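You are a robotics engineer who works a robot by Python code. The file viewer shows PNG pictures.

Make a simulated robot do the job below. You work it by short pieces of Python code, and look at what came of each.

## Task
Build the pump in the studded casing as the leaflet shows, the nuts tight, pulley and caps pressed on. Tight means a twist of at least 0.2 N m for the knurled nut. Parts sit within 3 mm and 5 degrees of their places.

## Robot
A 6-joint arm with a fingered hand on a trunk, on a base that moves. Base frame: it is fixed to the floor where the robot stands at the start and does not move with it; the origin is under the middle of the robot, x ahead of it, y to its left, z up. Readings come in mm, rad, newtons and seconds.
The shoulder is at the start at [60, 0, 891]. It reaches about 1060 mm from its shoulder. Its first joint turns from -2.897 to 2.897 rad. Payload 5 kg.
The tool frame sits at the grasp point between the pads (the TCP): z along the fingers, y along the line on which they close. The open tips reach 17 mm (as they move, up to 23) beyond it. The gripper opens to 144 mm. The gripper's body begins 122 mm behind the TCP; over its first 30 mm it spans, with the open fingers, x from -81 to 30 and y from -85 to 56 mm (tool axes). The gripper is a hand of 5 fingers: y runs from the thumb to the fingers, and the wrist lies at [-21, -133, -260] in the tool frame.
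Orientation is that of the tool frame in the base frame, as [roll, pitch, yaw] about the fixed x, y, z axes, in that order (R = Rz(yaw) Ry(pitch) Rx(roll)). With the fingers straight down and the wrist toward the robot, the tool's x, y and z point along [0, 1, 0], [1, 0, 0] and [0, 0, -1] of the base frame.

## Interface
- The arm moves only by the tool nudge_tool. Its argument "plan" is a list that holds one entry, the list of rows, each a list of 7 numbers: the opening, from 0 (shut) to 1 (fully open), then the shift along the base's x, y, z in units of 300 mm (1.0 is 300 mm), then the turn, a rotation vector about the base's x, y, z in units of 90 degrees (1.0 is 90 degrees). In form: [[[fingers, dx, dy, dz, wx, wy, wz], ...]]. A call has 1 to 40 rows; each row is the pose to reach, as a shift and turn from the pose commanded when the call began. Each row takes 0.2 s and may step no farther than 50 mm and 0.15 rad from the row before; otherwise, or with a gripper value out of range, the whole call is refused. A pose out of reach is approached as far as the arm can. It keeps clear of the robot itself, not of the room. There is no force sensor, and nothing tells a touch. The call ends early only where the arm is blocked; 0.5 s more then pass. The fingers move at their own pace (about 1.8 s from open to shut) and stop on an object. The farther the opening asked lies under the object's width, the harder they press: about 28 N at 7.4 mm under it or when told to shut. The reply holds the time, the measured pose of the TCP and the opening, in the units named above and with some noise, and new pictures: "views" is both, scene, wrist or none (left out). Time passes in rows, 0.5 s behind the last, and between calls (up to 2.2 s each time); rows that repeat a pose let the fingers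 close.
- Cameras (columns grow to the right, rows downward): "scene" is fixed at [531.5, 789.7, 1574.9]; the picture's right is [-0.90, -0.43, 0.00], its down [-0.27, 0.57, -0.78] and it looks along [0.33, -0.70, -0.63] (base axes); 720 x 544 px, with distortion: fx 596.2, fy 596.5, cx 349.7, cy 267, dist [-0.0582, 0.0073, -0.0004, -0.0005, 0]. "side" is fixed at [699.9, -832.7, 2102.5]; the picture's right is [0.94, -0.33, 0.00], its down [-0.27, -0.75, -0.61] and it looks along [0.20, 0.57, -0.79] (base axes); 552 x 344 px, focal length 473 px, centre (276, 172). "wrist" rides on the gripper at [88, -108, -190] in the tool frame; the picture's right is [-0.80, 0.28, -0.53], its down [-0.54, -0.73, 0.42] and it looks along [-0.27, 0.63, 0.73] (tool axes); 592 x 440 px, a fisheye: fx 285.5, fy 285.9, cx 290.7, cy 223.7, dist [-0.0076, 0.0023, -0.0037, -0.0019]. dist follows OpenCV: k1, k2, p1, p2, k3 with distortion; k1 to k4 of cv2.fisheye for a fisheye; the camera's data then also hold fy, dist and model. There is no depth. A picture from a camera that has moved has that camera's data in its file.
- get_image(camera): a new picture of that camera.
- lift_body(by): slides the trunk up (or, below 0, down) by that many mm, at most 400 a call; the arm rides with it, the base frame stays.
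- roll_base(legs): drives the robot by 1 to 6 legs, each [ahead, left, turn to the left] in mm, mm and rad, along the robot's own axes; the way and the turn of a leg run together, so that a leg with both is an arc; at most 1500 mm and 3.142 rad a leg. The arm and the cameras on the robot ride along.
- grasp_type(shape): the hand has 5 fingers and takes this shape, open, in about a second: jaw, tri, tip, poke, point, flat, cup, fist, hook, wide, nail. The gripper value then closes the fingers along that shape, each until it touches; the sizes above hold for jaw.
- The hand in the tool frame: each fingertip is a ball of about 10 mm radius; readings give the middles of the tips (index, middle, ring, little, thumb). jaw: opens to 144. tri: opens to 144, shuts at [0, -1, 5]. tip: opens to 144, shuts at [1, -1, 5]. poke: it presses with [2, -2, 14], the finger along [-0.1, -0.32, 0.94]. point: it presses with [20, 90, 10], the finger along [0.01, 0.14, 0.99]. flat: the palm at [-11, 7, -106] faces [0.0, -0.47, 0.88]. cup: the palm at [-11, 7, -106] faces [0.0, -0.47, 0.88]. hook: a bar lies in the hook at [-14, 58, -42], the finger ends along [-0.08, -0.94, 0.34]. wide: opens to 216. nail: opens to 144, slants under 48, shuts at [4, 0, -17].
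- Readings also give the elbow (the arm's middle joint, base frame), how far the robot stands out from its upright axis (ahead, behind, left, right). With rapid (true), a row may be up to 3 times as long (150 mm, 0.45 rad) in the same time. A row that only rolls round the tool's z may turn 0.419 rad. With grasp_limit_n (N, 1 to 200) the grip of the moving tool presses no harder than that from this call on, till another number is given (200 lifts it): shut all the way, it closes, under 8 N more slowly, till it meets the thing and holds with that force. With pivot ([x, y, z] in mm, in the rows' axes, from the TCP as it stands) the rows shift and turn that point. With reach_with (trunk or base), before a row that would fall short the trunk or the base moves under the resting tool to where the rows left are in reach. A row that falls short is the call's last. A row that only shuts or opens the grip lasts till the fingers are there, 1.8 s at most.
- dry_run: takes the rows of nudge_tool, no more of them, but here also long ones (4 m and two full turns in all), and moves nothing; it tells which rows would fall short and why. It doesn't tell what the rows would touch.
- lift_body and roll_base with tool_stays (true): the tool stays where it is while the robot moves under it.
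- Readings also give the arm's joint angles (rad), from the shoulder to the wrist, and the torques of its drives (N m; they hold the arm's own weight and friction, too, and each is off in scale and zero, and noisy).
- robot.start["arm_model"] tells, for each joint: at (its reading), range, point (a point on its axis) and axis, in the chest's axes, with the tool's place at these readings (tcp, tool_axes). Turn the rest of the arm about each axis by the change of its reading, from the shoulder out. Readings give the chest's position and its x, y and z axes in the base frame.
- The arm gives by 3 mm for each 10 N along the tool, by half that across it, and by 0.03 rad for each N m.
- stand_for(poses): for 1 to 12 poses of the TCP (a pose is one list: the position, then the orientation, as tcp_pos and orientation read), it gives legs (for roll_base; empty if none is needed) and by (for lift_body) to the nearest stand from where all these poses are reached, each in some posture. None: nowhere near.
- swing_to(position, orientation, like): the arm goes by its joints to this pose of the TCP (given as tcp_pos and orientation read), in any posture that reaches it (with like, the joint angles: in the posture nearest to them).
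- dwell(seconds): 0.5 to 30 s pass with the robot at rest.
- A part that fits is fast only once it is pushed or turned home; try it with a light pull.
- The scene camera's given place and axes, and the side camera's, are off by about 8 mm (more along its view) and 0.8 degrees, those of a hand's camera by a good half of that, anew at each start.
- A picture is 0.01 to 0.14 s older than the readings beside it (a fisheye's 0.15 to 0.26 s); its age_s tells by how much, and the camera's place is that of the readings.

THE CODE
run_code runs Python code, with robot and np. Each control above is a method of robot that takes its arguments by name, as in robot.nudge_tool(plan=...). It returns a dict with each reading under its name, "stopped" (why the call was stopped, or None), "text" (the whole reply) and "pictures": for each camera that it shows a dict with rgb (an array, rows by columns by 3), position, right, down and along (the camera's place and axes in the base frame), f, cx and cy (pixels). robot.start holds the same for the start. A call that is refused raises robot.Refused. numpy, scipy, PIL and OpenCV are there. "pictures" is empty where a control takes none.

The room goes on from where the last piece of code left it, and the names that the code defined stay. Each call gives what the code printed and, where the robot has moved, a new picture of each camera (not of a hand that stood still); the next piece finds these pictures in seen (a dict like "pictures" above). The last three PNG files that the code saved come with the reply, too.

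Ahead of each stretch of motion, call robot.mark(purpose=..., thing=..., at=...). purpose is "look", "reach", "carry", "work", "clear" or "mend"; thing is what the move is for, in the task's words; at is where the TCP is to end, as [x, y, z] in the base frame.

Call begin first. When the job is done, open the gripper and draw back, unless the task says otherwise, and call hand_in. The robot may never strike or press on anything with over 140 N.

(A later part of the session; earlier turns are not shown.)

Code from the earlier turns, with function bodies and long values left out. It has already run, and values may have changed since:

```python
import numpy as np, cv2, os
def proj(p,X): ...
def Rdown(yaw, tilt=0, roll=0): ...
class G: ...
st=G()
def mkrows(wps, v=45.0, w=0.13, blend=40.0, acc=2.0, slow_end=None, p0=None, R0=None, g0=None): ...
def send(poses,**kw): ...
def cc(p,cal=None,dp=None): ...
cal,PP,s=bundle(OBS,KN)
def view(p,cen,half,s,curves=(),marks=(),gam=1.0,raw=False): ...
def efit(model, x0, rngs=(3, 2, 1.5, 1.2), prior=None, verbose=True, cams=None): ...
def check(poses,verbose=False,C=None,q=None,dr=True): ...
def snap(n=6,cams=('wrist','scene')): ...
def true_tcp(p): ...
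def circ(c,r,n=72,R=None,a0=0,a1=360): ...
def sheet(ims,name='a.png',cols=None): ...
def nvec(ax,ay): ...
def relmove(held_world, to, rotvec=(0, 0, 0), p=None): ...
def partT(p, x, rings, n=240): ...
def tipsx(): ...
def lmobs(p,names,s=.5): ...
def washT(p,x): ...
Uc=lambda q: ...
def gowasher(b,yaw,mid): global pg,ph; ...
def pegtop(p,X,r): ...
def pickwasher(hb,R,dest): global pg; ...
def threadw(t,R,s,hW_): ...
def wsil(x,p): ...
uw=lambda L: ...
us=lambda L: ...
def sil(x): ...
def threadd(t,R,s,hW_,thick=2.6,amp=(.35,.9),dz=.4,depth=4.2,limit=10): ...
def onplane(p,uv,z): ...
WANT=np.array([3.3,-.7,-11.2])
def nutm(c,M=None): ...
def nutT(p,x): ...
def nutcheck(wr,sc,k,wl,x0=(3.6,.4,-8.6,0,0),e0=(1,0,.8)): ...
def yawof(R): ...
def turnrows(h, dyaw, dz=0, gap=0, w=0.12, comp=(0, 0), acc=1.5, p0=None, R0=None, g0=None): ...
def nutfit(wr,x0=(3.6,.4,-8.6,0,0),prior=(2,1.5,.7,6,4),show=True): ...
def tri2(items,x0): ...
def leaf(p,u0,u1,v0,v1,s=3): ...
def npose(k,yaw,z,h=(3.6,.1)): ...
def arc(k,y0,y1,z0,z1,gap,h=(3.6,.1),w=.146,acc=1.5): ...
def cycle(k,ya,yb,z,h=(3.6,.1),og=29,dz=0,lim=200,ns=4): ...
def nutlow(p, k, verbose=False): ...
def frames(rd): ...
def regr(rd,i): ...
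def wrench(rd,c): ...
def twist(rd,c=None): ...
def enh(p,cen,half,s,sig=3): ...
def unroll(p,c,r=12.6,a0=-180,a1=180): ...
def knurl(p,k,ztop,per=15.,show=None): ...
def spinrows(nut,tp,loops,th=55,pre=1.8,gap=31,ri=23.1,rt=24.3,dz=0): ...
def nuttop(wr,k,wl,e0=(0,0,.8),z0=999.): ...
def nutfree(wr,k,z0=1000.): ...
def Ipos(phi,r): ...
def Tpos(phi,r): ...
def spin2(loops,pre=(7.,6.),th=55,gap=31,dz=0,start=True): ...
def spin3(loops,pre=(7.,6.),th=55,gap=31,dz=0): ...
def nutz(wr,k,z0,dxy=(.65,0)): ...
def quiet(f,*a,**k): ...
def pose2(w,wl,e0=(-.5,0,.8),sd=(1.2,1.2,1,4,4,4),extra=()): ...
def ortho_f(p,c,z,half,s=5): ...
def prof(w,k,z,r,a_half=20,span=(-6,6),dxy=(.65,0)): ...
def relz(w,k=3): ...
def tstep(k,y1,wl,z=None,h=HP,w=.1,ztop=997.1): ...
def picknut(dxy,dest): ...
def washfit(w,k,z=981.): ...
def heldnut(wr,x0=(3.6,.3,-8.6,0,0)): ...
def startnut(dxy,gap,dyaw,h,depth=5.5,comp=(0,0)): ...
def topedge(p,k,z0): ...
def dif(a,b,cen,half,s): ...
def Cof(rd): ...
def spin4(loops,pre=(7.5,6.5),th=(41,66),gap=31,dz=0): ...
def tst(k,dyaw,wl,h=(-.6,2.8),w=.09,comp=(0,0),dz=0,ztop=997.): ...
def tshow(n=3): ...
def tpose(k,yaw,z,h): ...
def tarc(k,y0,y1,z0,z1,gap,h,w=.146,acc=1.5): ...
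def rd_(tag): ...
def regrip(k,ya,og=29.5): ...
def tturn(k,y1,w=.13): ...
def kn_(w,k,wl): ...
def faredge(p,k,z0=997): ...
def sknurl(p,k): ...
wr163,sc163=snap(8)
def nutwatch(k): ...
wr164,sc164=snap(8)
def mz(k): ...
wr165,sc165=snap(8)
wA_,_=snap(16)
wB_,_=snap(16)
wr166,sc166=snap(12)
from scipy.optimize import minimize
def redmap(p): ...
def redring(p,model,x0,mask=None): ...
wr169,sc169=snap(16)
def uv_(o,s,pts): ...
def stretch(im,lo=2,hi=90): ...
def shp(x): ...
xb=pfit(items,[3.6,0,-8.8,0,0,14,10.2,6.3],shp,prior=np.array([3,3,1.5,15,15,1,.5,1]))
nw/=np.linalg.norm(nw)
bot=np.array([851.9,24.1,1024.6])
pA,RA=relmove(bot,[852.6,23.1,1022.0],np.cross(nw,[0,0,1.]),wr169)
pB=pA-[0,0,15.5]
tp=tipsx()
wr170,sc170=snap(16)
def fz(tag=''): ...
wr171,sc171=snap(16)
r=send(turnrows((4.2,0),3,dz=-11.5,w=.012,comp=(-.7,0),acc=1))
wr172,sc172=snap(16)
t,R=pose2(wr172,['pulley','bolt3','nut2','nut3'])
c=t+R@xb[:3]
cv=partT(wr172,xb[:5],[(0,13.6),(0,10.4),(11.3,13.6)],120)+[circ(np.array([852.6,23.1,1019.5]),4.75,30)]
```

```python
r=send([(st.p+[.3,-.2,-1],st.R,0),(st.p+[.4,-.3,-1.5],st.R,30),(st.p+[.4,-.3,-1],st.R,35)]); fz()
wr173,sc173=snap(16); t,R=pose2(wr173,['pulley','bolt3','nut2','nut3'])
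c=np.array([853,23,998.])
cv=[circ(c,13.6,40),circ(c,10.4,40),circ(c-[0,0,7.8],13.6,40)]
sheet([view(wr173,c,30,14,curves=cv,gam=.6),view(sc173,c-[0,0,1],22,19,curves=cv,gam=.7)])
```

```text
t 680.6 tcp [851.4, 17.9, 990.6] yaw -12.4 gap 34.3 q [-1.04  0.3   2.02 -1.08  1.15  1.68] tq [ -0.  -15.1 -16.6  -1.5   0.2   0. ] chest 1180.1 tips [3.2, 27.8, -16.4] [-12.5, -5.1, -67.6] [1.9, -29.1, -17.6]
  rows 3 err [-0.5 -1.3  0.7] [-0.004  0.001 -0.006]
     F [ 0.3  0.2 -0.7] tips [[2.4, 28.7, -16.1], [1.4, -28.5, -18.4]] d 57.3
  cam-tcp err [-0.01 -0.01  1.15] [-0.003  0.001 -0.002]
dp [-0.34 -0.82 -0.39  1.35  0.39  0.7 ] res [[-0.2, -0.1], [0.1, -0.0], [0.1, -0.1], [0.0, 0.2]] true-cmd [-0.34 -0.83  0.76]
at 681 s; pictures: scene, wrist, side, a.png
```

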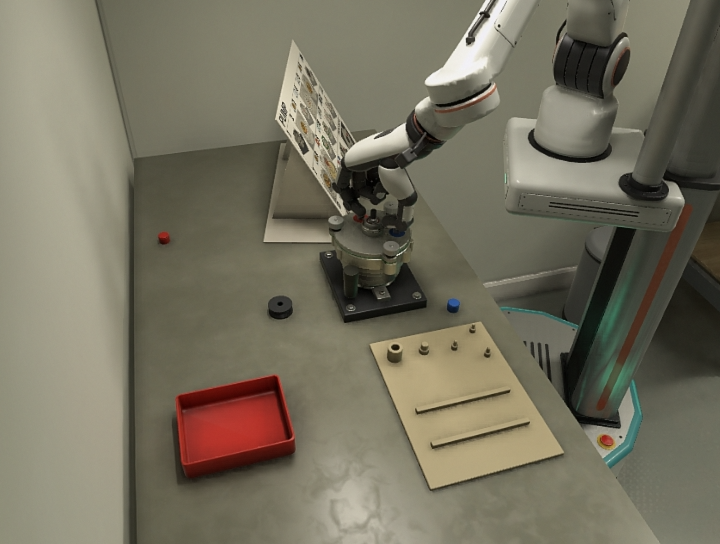

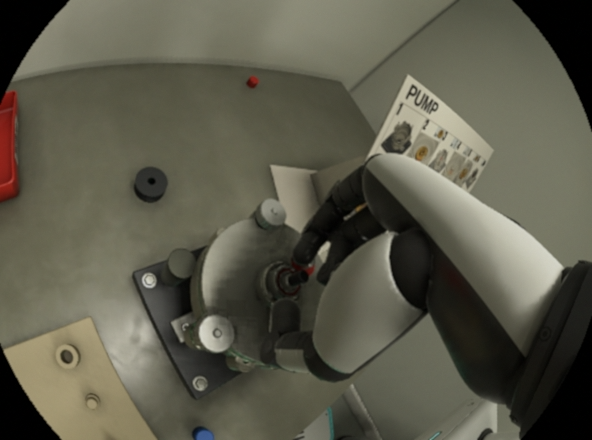

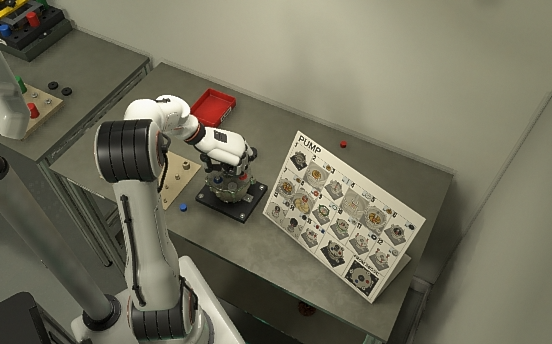

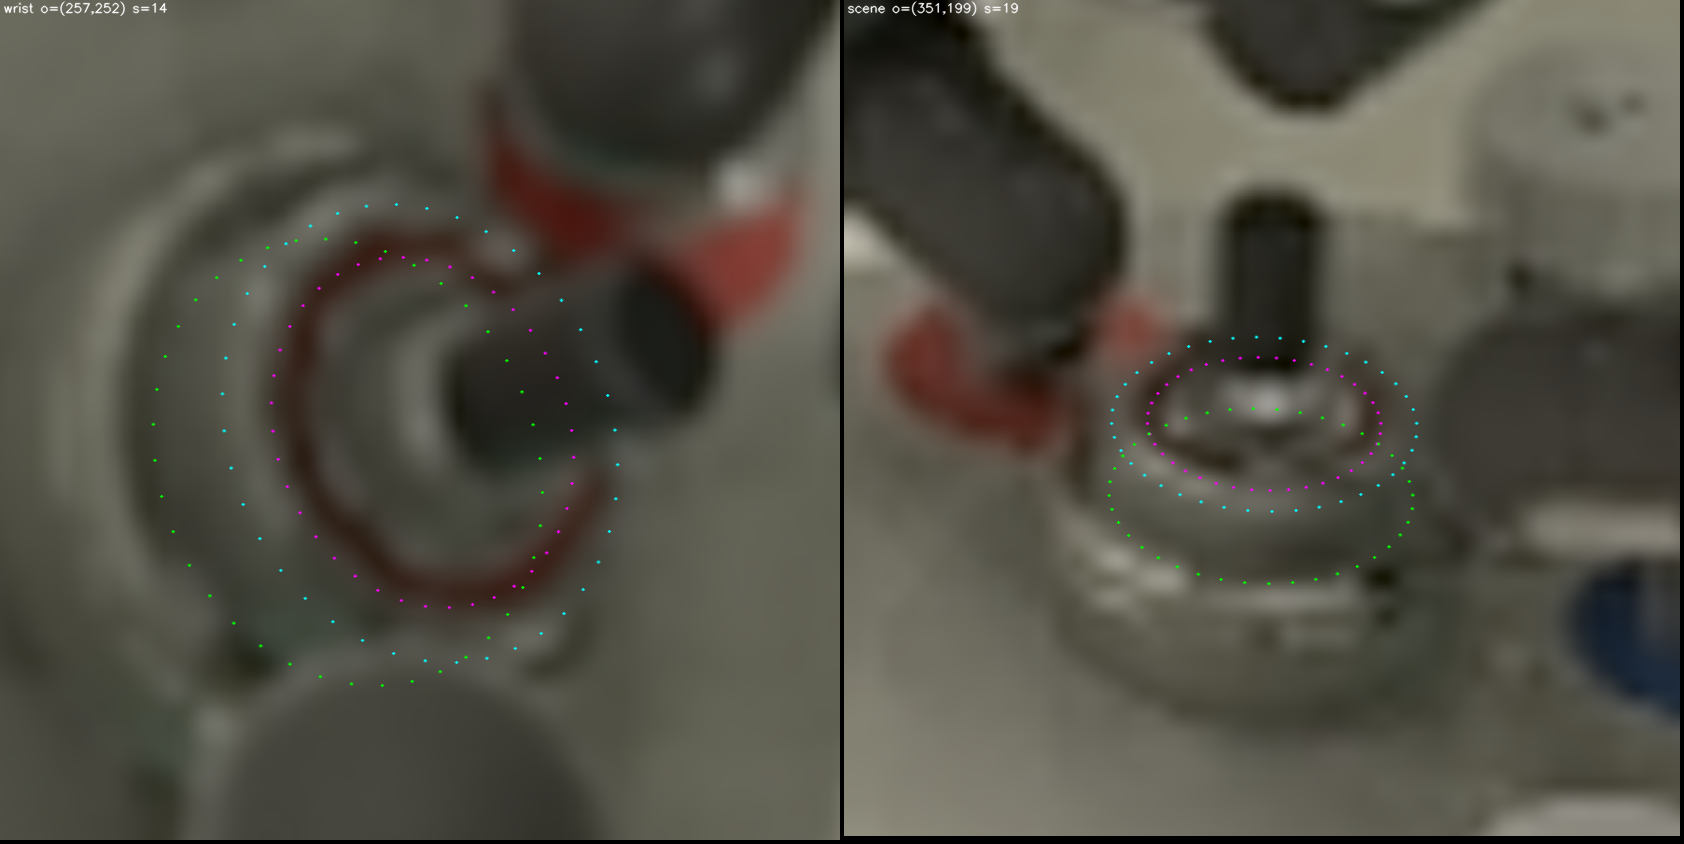

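```python
from scipy.ndimage import map_coordinates
def redfit(ps,x0,rad=10.3):
    ms=[(redmap(p),cc(p),m) for p,m in ps]
    def f(x):
        s=0
        nw=np.array([x[3],x[4],57.3]); nw/=np.linalg.norm(nw); e1=np.cross([0,1,0],nw); e1/=np.linalg.norm(e1); M=np.stack([e1,np.cross(nw,e1),nw],1)
        P=circ(x[:3],rad,72,M)
        for m,q,mask in ms:
            uv=proj(q,P); v=map_coordinates(m,[uv[:,1],uv[:,0]],order=3,mode='nearest'); s+=v[mask].mean()
        return -s
    s=minimize(f,x0,method='Nelder-Mead',options=dict(initial_simplex=np.vstack([x0,np.array(x0)+np.diag([.6,.6,.6,2,2])]),xatol=.01,fatol=1e-7,maxiter=2000)); return s.x,-s.fun
A=np.linspace(0,360,72)
def ang(a0,a1): return ((A-a0)%360)<=((a1-a0)%360)
xr,v=redfit([(wr173,ang(10,235)),(sc173,ang(-10,230))],np.array([853,23,1000,0,0.])); print(xr,v)
ims=[]
for w_ in (wr163,wr164,wr165,wA_,wB_):
    ims.append(view(w_,[852.8,23,990],30,10,curves=[circ(np.array([852.8,23,990.2]),15,40),circ(np.array([852.8,23,986.7]),7.5,30)],gam=.8))
ims.append(view(sc165,[852.8,23,990],15,20,curves=[circ(np.array([852.8,23,990.2]),15,40),circ(np.array([852.8,23,986.7]),7.5,30)],gam=.8))
sheet(ims,cols=3)
```

```text
[ 853.295   23.09  1000.24    -0.085   -1.35 ] 0.43378663063049316
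at 681 s; pictures: a.png
```

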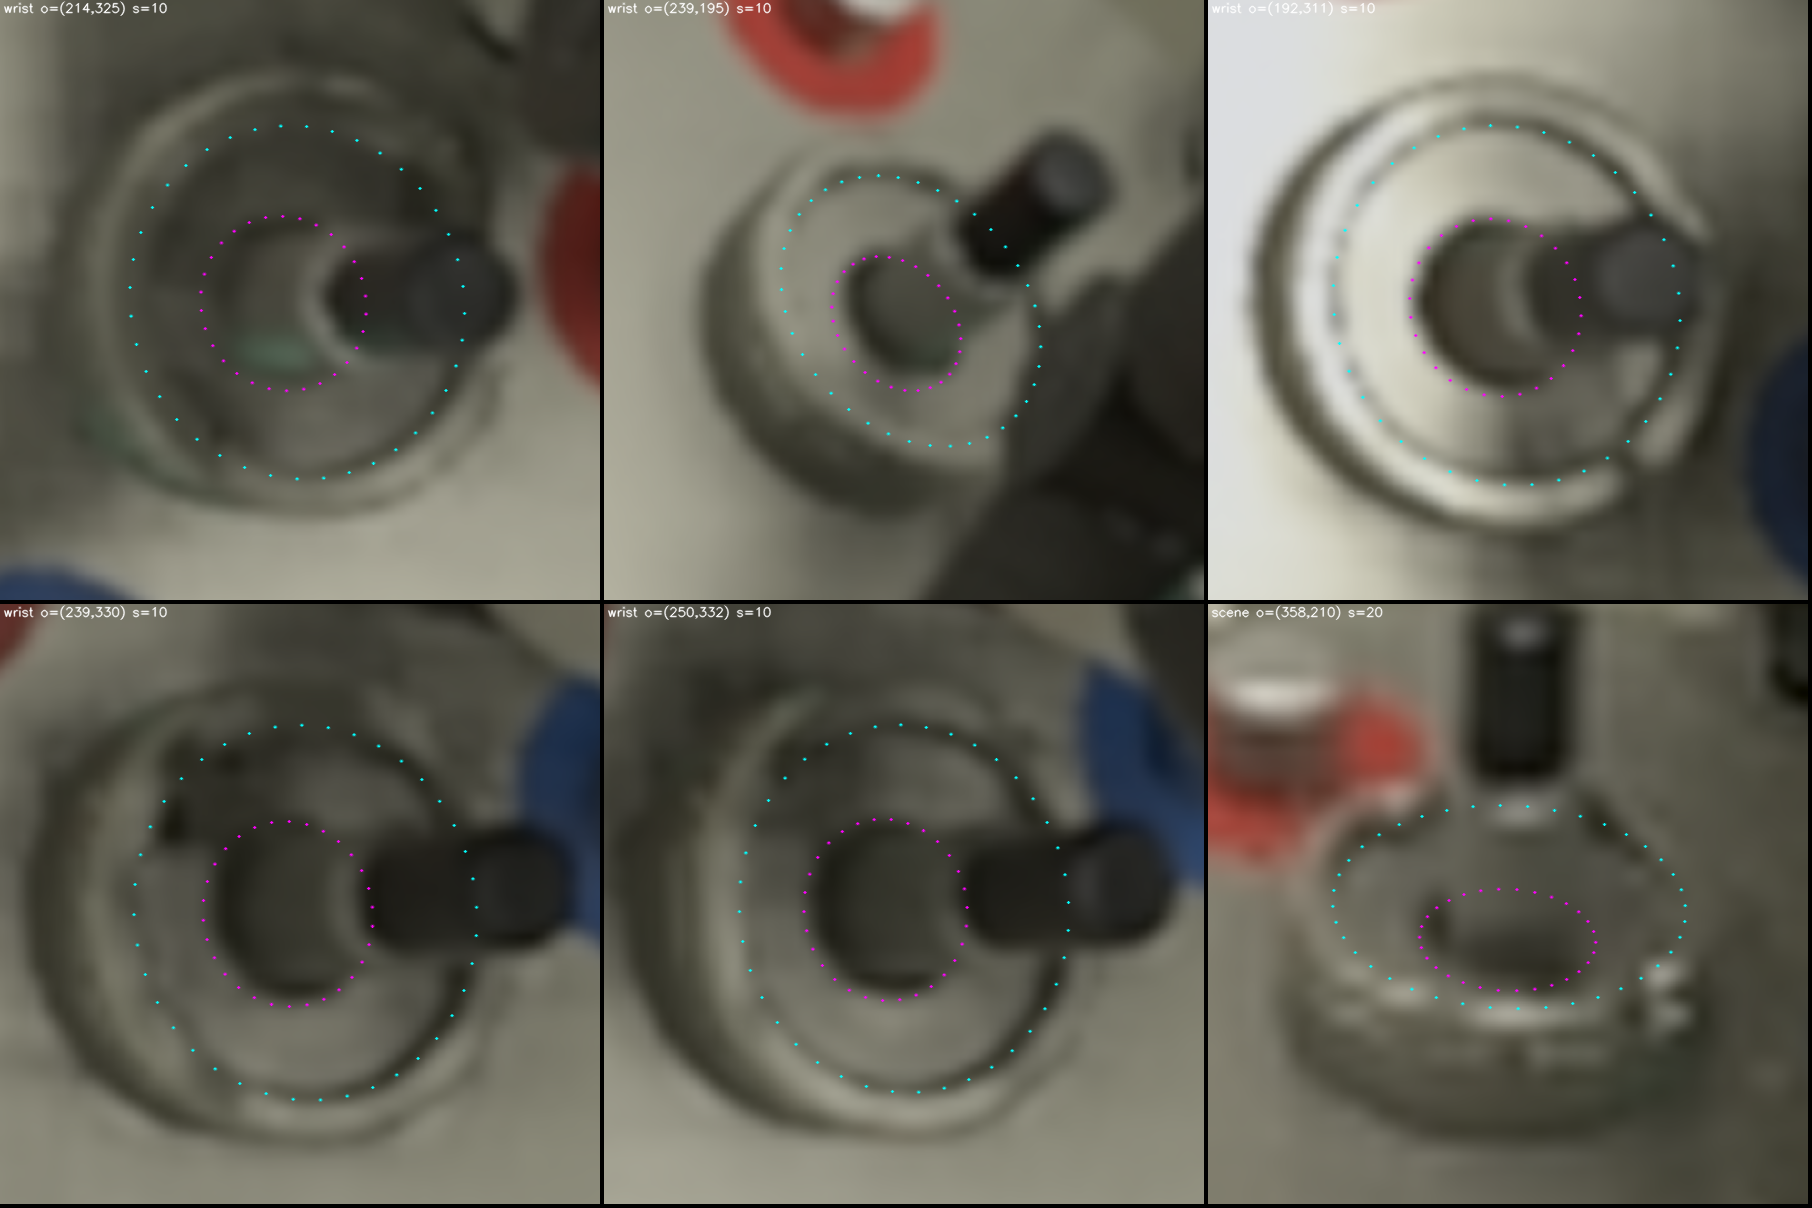

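```python
PP['bear2']=np.array([853.2,23.1,1000.2])
x=efit(lambda x:[dict(p=p,P=circ(x[:3],x[3],80)) for p in (sc166,wr164,wr170,wr171,wr173)],np.r_[PP['pulley'],20.85],(2,1.5,1.2)); 
x=efit(lambda x:[dict(p=p,P=circ(x[:3],x[3],40)) for p in (sc166,wr170,wr171,wr173)],np.r_[PP['pulley'],4.8],(2,1.5,1.2)); 
Rg=Rdown(-12); e=np.array([.4,-.7,.6])
pg=PP['pulley']-Rg@WANT-e
robot.mark(purpose="reach",thing="pulley",at=[float(v) for v in pg])
rows=mkrows([(st.p+[0,0,58],None,38),(np.r_[pg[:2]+[-8,-8],1020],Rg,43),(pg+[0,0,10],Rg,43)],v=38,blend=[26,60],slow_end=(12,12))
check(rows)
for p,R,g in rows: print(p.round(0),round(g))
sheet([view(sc166,PP['pulley']-[0,0,8],20,20,curves=[circ(PP['pulley'],20.85,60),circ(PP['pulley']-[0,0,16.5],20.85,60)],gam=.45),view(wr173,PP['pulley']-[0,0,8],24,16,curves=[circ(PP['pulley'],20.85,60),circ(PP['pulley']-[0,0,16.5],20.85,60)],gam=.45)])
```

```text
fit [961.39 160.81 877.34  21.01] +- [0.08 0.04 0.13 0.03] n [80, 76, 75, 76, 76] med 0.104
fit [961.5  161.06 877.69   4.58] +- [0.09 0.04 0.14 0.03] n [40, 40, 40, 40] med 0.079
n 13 min clear [200  82 188] max dq 0.11 min|q6| 1.08 q end [-0.94  0.86  0.    1.44 -1.13  1.08  1.68]
every row is in reach
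[852.  19. 999.] 35
[ 852.   19. 1026.] 37
[ 868.   40. 1043.] 39
[ 890.   68. 1037.] 40
[ 912.   97. 1031.] 41
[ 933.  124. 1022.] 42
[949. 145. 998.] 43
[956. 153. 963.] 43
[958. 155. 928.] 43
[959. 157. 903.] 43
[960. 158. 887.] 43
[961. 158. 879.] 43
[961. 158. 876.] 43
at 681 s; pictures: scene, wrist, side, a.png
```

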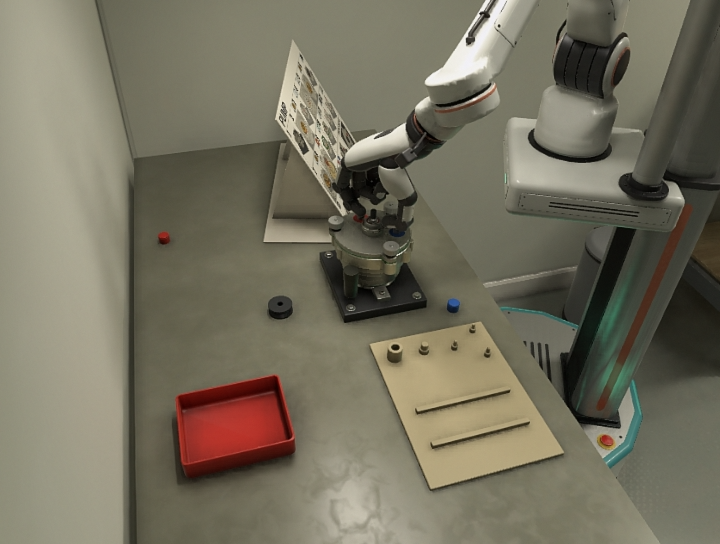

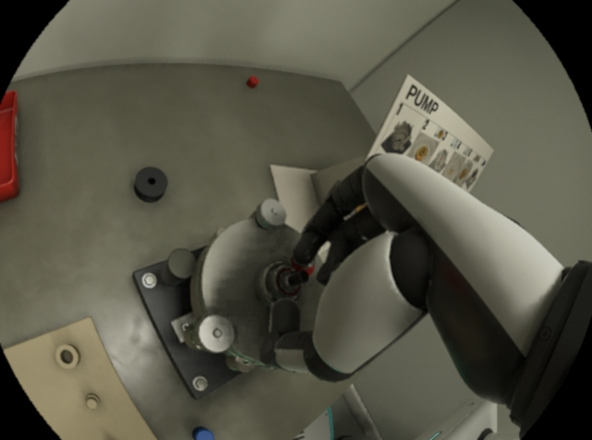

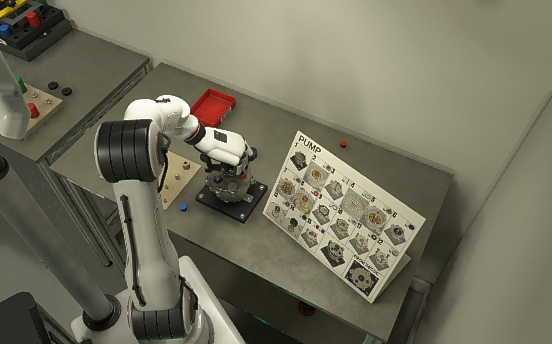

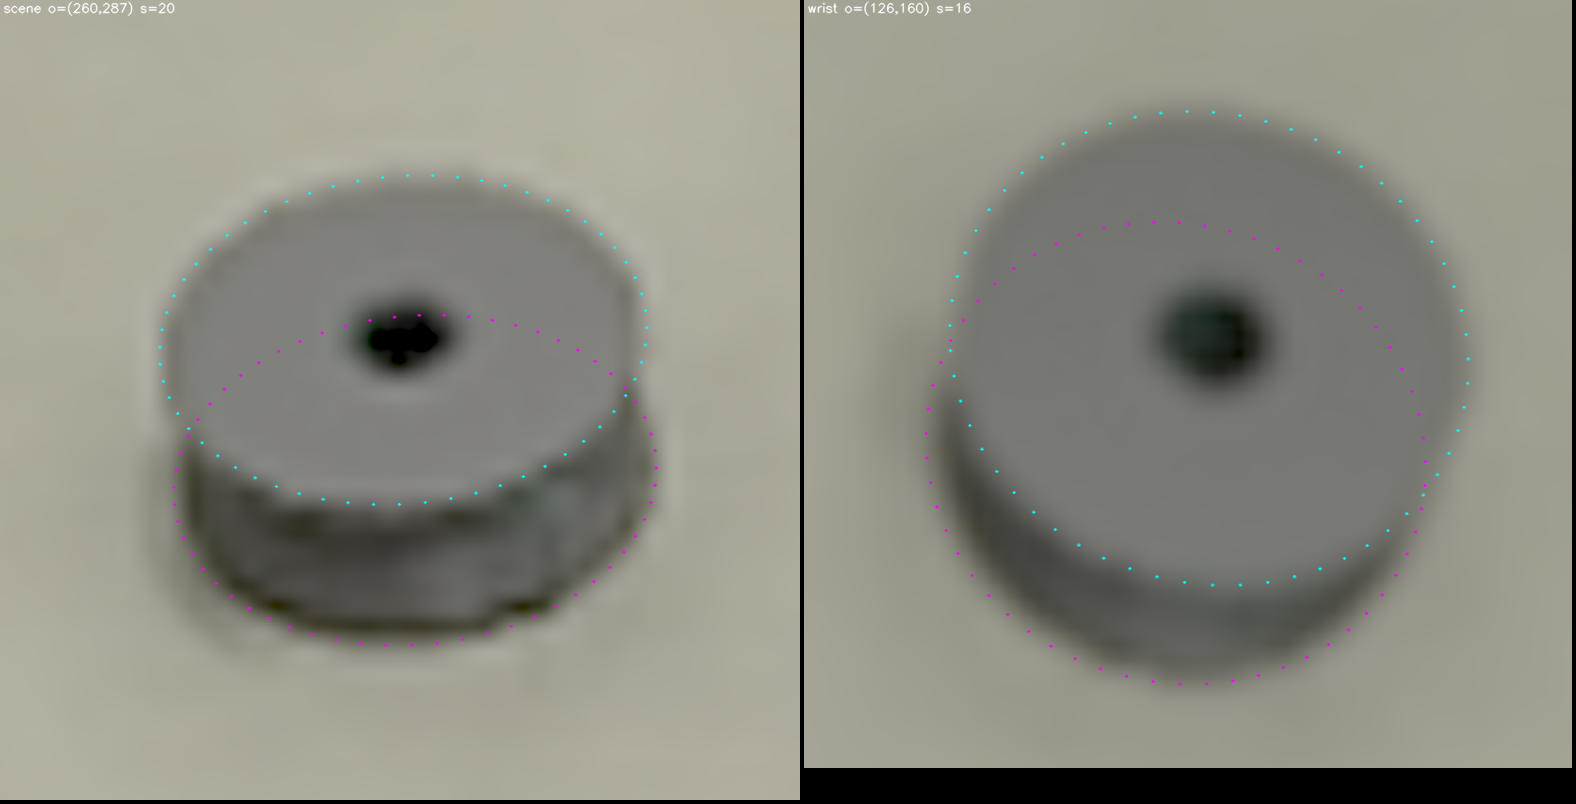

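```python
PP['pulley']=np.array([961.4,160.9,877.4])
r=send(rows)
wr174,sc174=snap(12)
t,R=pose2(wr174,['pulley'],e0=(.4,-.7,.6)); hb=R.T@(PP['pulley']-t); print(t,hb,tipsx())
sheet([view(wr174,PP['pulley'],60,7,curves=[circ(PP['pulley'],21,60)],gam=.6),view(sc174,PP['pulley'],60,7,gam=.6)])
```

```text
t 683.5 tcp [961.8, 158.5, 877.6] yaw -12.0 gap 41.2 q [-0.94  0.86  1.44 -1.13  1.08  1.67] tq [  0.  -22.7 -17.   -1.7   0.    0. ] chest 1179.3 tips [3.2, 32.5, -16.3] [-12.2, -5.5, -66.9] [2.5, -31.5, -18.6]
  rows 13 err [0.9 0.1 1.9] [-0.003  0.001 -0.   ]
  cam-tcp err [0.59 0.32 1.25] [-0.002  0.001  0.003]
dp [ 0.28 -0.92 -0.15  0.01  0.   -0.01] res [[0.0, -0.0]] true-cmd [ 0.87 -0.6   1.09]
[961.762 157.763 876.842] [ 2.995 -0.998 -0.565] [[  1.4  32.5 -16.3]
 [-12.5  -4.4 -67.3]
 [  2.  -32.  -18.3]]
at 684 s; pictures: scene, wrist, side, a.png
```

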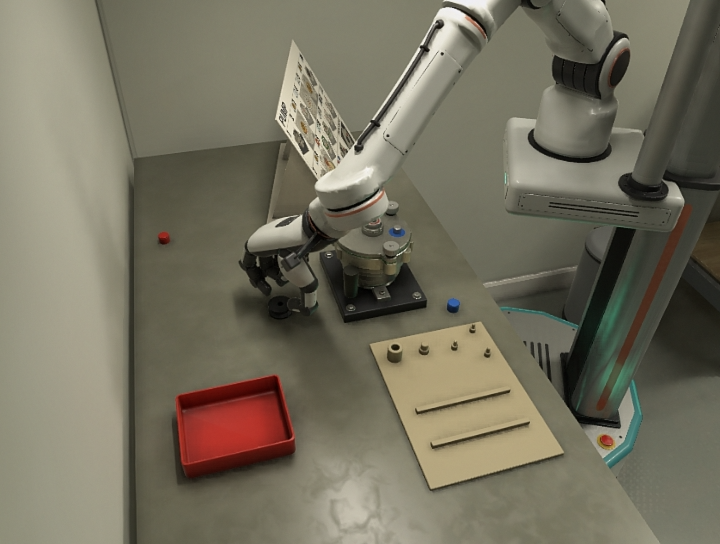

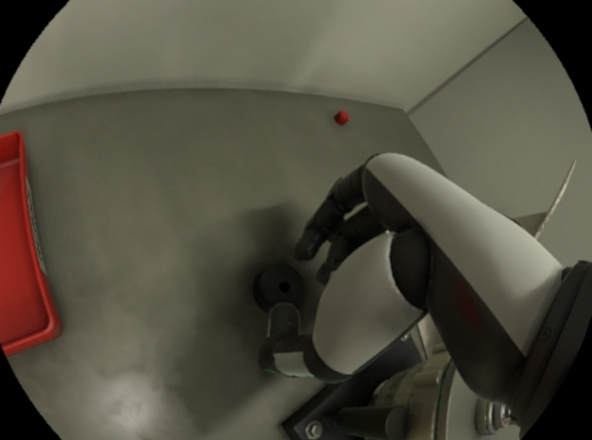

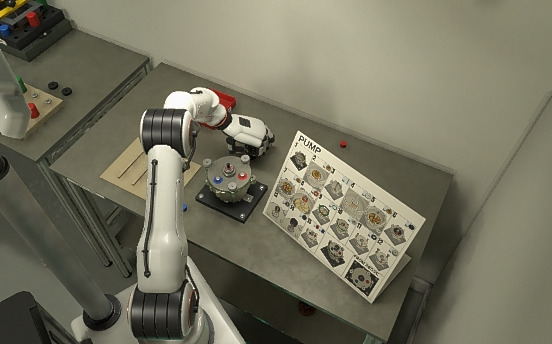

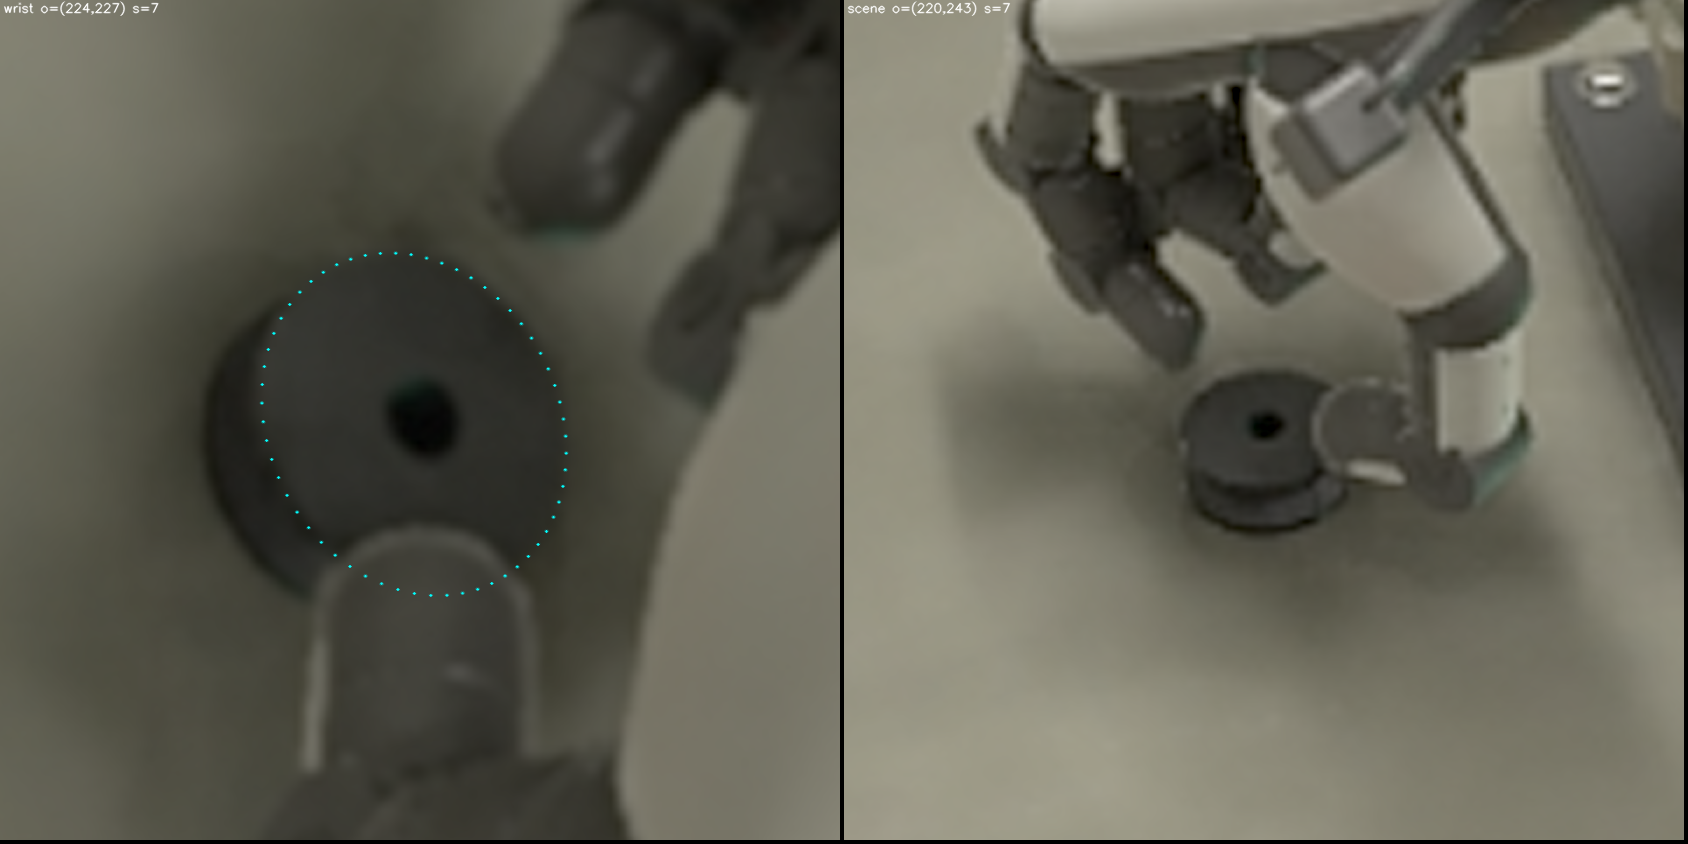

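```python
Rr=st.R.copy(); pg=st.p+R@(hb-np.array([2.7,-.6,-11.4]))
r=send(mkrows([(pg,Rr,43)],v=6,acc=1)+[(pg,Rr,41),(pg,Rr,37)]+[(pg,Rr,0)]*5,grasp_limit_n=26)
tp=tipsx(); dd=np.linalg.norm(tp[0]-tp[2]); print(tp.tolist(),dd)
if 46<dd<62:
    robot.mark(purpose="carry",thing="pulley",at=[851.,20.,1022.])
    r=send(mkrows([(pg+[0,0,14],Rr,0)],v=4,acc=1.2))
    tp=tipsx(); dd=np.linalg.norm(tp[0]-tp[2]); print(tp.tolist(),dd)
wr175,sc175=snap(12); t,R=true_tcp(wr175); c=t+R@[2.7,0,-8.6]
sheet([view(wr175,c,45,9,curves=[circ(c,21,60)],gam=.5),view(sc175,c,35,11,curves=[circ(c,21,60)],gam=.5)])
```

```text
t 686.1 tcp [960.5, 158.7, 866.3] yaw -12.0 gap 34.1 q [-0.94  0.87  1.44 -1.14  1.07  1.69] tq [  0.4 -22.4 -15.6  -1.3  -0.   -0. ] chest 1179.3 tips [2.3, 26.7, -16.0] [-12.2, -4.6, -72.3] [2.2, -28.8, -17.9]
  rows 10 err [-0.1 -0.   1.4] [-0.003  0.001 -0.   ]
[[3.1, 27.4, -16.1], [-11.8, -4.2, -72.1], [1.4, -28.5, -18.1]] 55.96159397300974
t 687.6 tcp [959.8, 158.8, 878.8] yaw -12.0 gap 32.0 q [-0.94  0.85  1.45 -1.13  1.08  1.67] tq [ -0.9 -22.8 -17.5  -1.6   0.1  -0. ] chest 1179.3 tips [2.9, 26.8, -14.6] [-12.7, -5.1, -75.1] [3.4, -28.2, -17.0]
  rows 5 err [-0.8  0.1 -0.1] [-0.003  0.001 -0.   ]
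[[3.1, 27.4, -15.1], [-11.8, -4.2, -75.1], [2.6, -27.7, -17.1]] 55.138552755762454
  cam-tcp err [ 0.61 -1.1   0.88] [-0.    -0.     0.002]
at 688 s; pictures: scene, wrist, side, a.png
```

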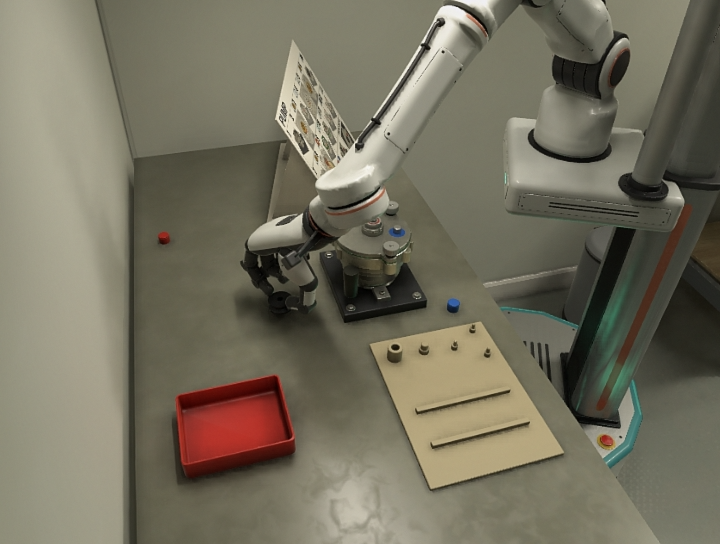

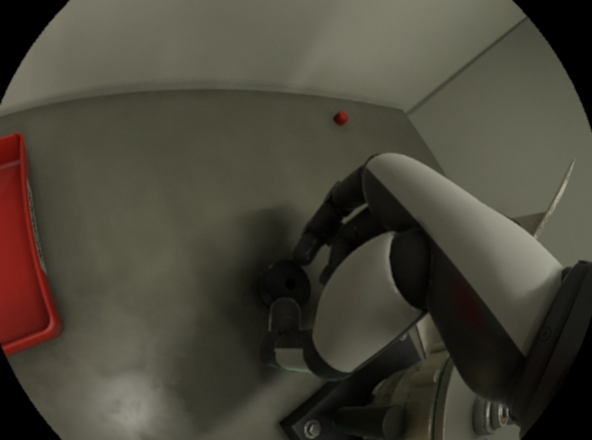

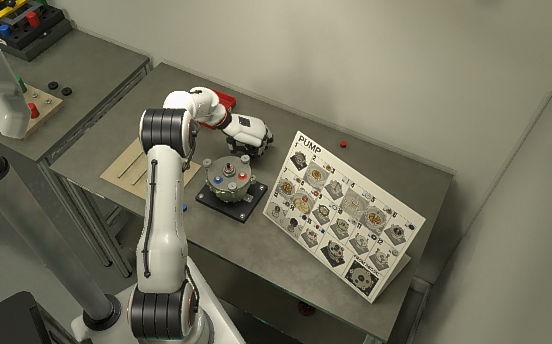

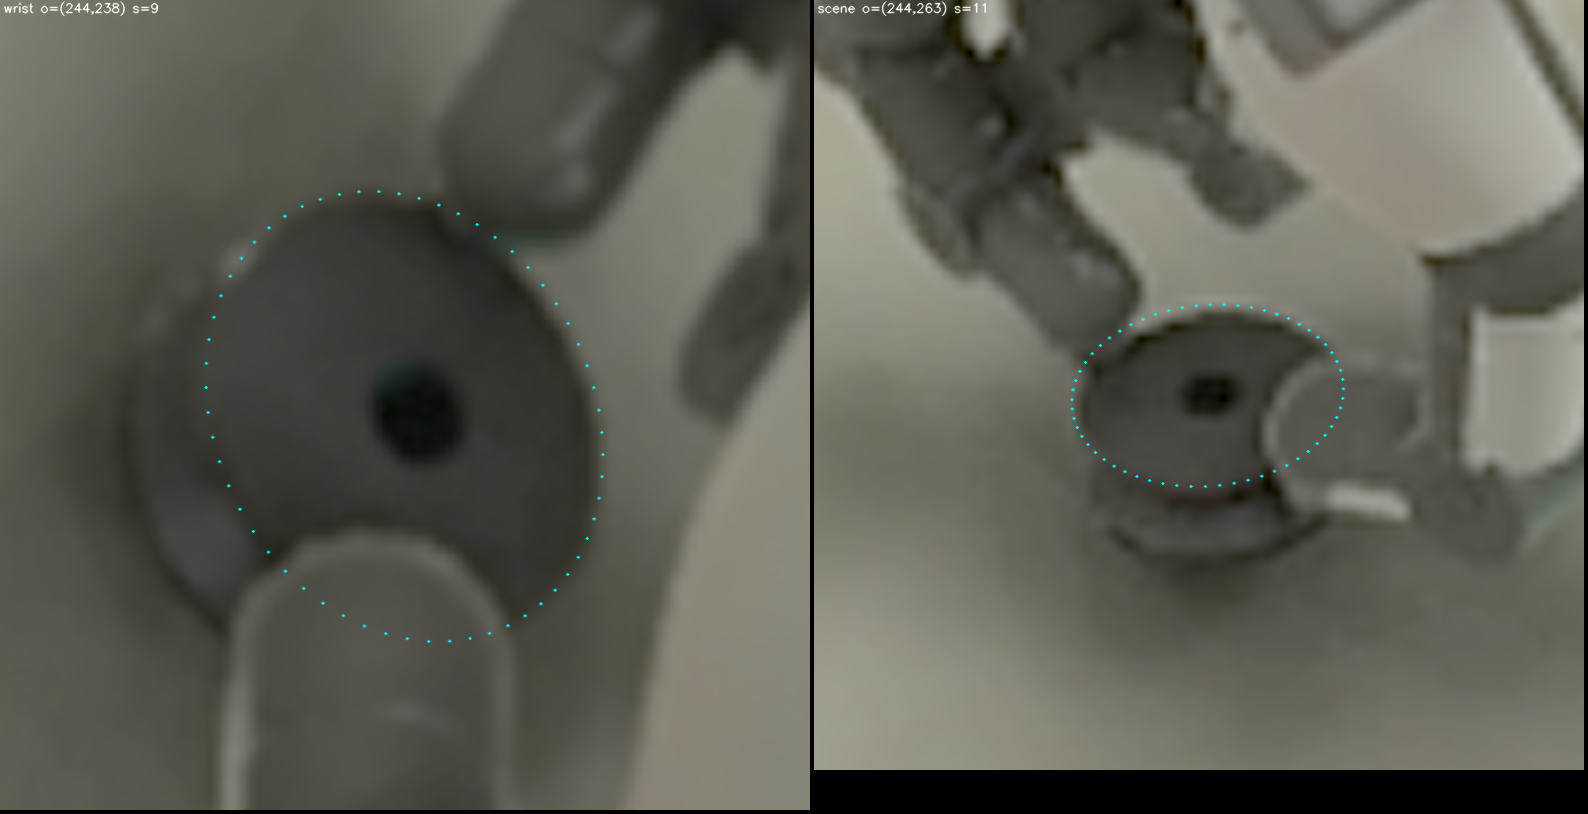

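```python
Rg=Rdown(-12); e=np.array([-.3,-.6,.8]); hP=np.array([2.2,-.4,-8.3])
pg=np.array([852.7,23,1019.5+16.3+5.5])-Rg@hP-e
robot.mark(purpose="carry",thing="pulley",at=[float(v) for v in pg])
rows=mkrows([(np.r_[st.p[:2]+[-8,-10],1052],None,0),(pg+[0,0,17],Rg,0),(pg,Rg,0)],v=32,blend=[70,14],slow_end=(10,8),acc=2.5)
check(rows)
r=send(rows); fz()
wr176,sc176=snap(16); t,R=pose2(wr176,['bolt3','nut2','nut3']); c=t+R@hP
sheet([view(wr176,c,45,9,gam=.5),view(sc176,c-[0,0,10],27,15,gam=.5)])
```

```text
n 15 min clear [201  92 189] max dq 0.11 min|q6| 1.09 q end [-1.05  0.22  0.    2.02 -1.11  1.21  1.65]
every row is in reach
t 690.8 tcp [853.6, 21.4, 1033.5] yaw -12.0 gap 31.8 q [-1.05  0.22  2.02 -1.11  1.21  1.65] tq [ -0.3 -15.  -17.1  -1.6  -0.   -0. ] chest 1180.4 tips [2.9, 26.8, -14.6] [-12.2, -3.3, -83.9] [3.4, -28.2, -17.0]
  rows 15 err [0.7 0.  1.3] [-0.003  0.001 -0.   ]
     F [-0.5 -0.   0.3] tips [[2.3, 27.2, -15.8], [3.1, -27.2, -17.8]] d 54.4
  cam-tcp err [-0.31 -0.28  2.  ] [-0.002  0.002  0.004]
dp [ 0.69 -0.75 -0.5   0.68 -1.17 -2.03] res [[-0.0, -0.1], [0.0, -0.1], [0.1, 0.1]] true-cmd [ 0.37 -1.04  1.49]
at 691 s; pictures: scene, wrist, side, a.png
```

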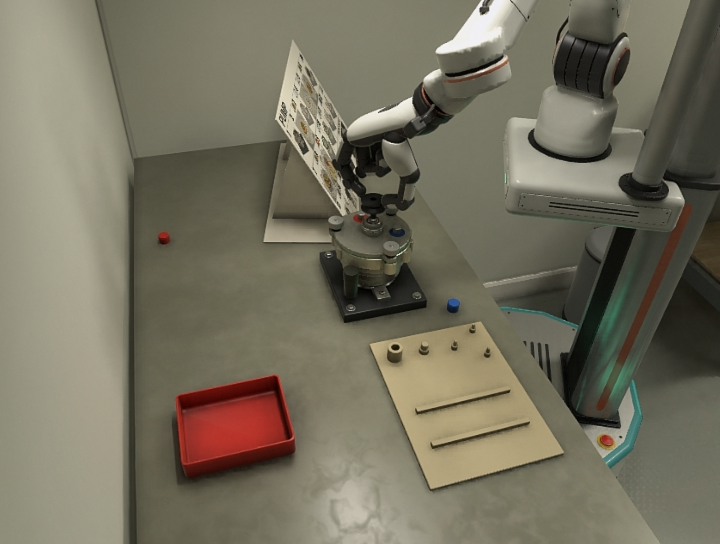

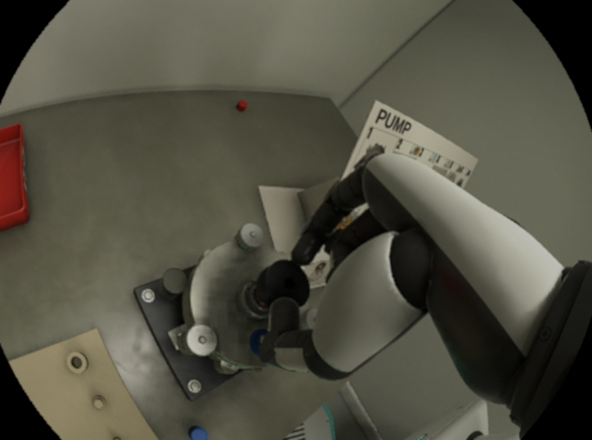

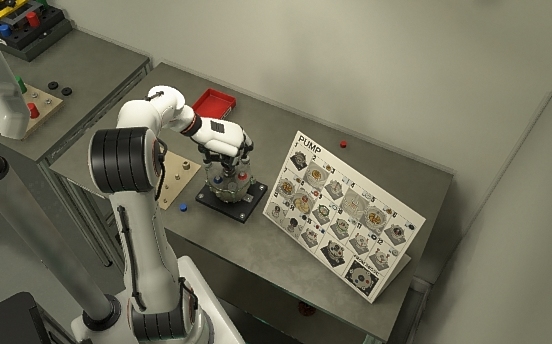

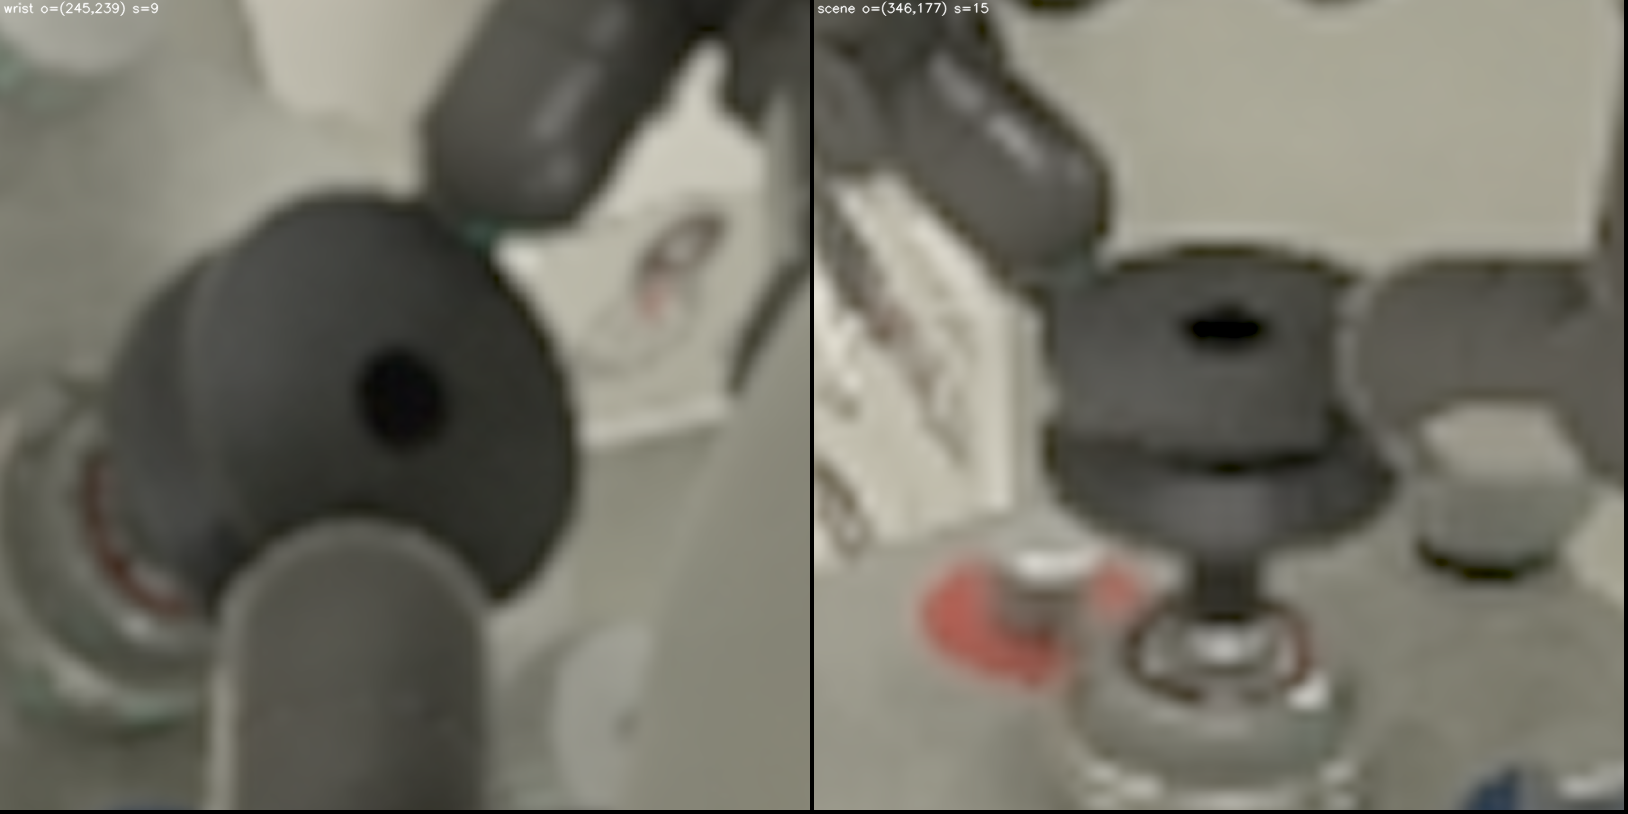

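```python
def pulleyfit(wr,sc,x0,show_=True):
    def model(x):
        top,hole,bot=partT(wr,x,[(0,21.),(0,4.6),(16.3,21.)],n=180)
        t,R=true_tcp(wr); a=np.degrees(np.arctan2(*((top-top.mean(0))@R)[:,[0,1]].T))   # 0 = index side, 90 = +x
        return [dict(p=wr,P=top,mask=((a>18)&(a<75))|((a<-22)&(a>-140)),ming=2.0),dict(p=wr,P=bot,mask=(a>50)&(a<125),ming=2.0),dict(p=wr,P=hole,ming=1.,pol=0),
                dict(p=sc,P=top,mask=(a<-45)&(a>-140),ming=3.),dict(p=sc,P=hole,ming=1.,w=.7),dict(p=sc,P=bot,mask=((a>0)&(a<55))|(a>100)|(a<-175),ming=3.)]
    x=efit(model,x0,(2.5,1.8,1.3),prior=(3,3,2,8,8))
    t,R=true_tcp(wr); c=t+R@x[:3]; nw=R@nvec(x[3],x[4]); print('top',c.round(2),'tilt',np.degrees(nw[:2]).round(1),'bottom',(c-16.3*nw).round(2))
    if show_:
        cv=partT(wr,x,[(0,21.),(0,4.6),(16.3,21.)],n=75)+[circ(np.array([853,23.1,1000.2]),10.3,30)]
        sheet([view(wr,c,40,10,curves=cv,gam=.5),view(sc,c-[0,0,10],22,18,curves=cv,gam=.5)])
    return x,c,nw
xp,cP,nP=pulleyfit(wr176,sc176,[2.2,-.4,-8.3,0,0])
# shaft tip: top face in earlier hand pictures
for w_ in (wr163,wr164,wr165,wA_,wB_,wr173):
    efit(lambda x:[dict(p=w_,P=circ(np.r_[x[:2],1019.3],x[2],40))],[852.8,23,4.2],(2,1.5,1.2),prior=(3,3,1))
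```

```text
fit [ 2.96 -0.09 -8.2  -1.51  2.84] +- [0.15 0.21 0.23 0.4  0.49] n [87, 35, 59, 35, 60, 70] med 0.15
top [ 853.83   23.26 1041.89] tilt [ 2.5 -2. ] bottom [ 853.12   23.82 1025.61]
fit [852.4   22.99   4.98] +- [0.16 0.15 0.14] n [36] med 0.128
fit [852.63  21.99   4.69] +- [0.11 0.18 0.11] n [37] med 0.123
fit [852.74  22.73   4.94] +- [0.16 0.14 0.1 ] n [32] med 0.153
fit [852.46  22.33   4.79] +- [0.2  0.14 0.12] n [35] med 0.177
fit [852.9   22.29   4.88] +- [0.13 0.08 0.08] n [39] med 0.112
fit [853.19  22.75   4.92] +- [0.09 0.15 0.11] n [32] med 0.088
at 691 s; pictures: a.png
```

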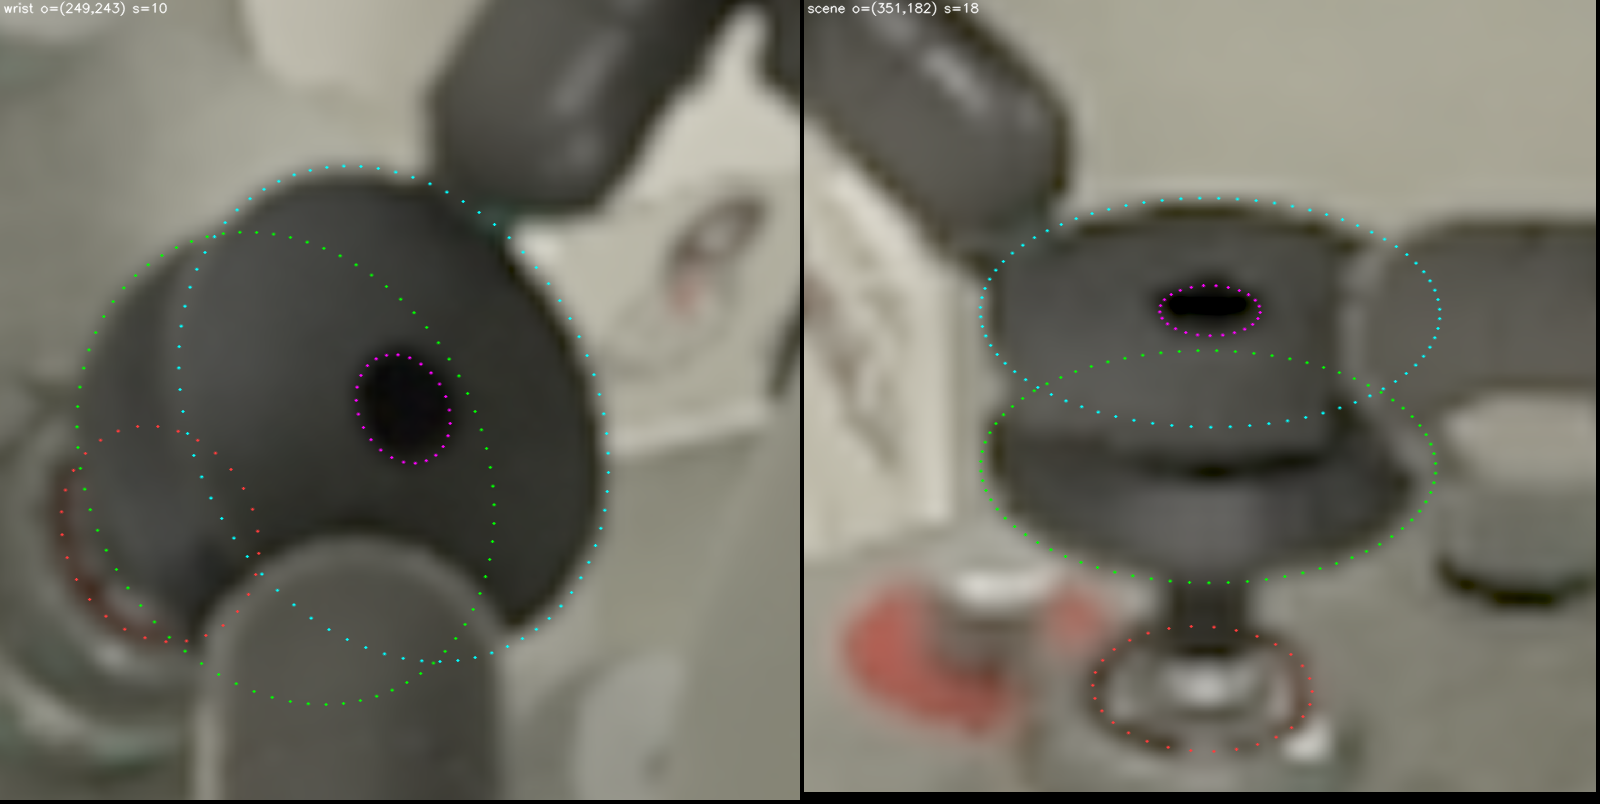

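```python
bot=cP-16.3*nP
pA,RA=relmove(bot,[852.8,22.8,1021.3],np.cross(nP,[0,0,1.])*.85,wr176)
r=send(mkrows([(pA,RA,0)],v=2,acc=1)); fz()
wr177,sc177=snap(16); t,R=pose2(wr177,['bolt3','nut2','nut3'])
xp,cP,nP=pulleyfit(wr177,sc177,xp)
```

```text
t 692.7 tcp [853.2, 18.5, 1028.9] yaw -12.0 gap 31.8 q [-1.07  0.24  2.02 -1.16  1.24  1.68] tq [ -0.3 -15.2 -16.7  -1.7   0.   -0. ] chest 1180.4 tips [2.9, 26.8, -14.6] [-12.5, -1.4, -84.2] [3.4, -28.2, -17.0]
  rows 4 err [ 0.9 -2.1  0.9] [0.003 0.002 0.   ]
     F [-0.4  0.   0.3] tips [[2.7, 27.3, -14.9], [3.2, -28.0, -17.3]] d 55.4
  cam-tcp err [-0.37 -0.96  0.87] [0.004 0.005 0.004]
dp [ 0.41 -0.08  0.1   0.72 -0.27 -1.08] res [[-0.1, -0.1], [0.0, -0.1], [0.1, 0.1]] true-cmd [ 0.04 -1.04  0.97]
fit [ 2.94 -0.16 -8.68 -2.08  3.27] +- [0.15 0.22 0.24 0.45 0.54] n [87, 32, 55, 34, 60, 58] med 0.151
top [ 852.52   22.67 1037.57] tilt [ 0.9 -1.3] bottom [ 852.26   23.03 1021.28]
at 693 s; pictures: scene, wrist, side, a.png
```

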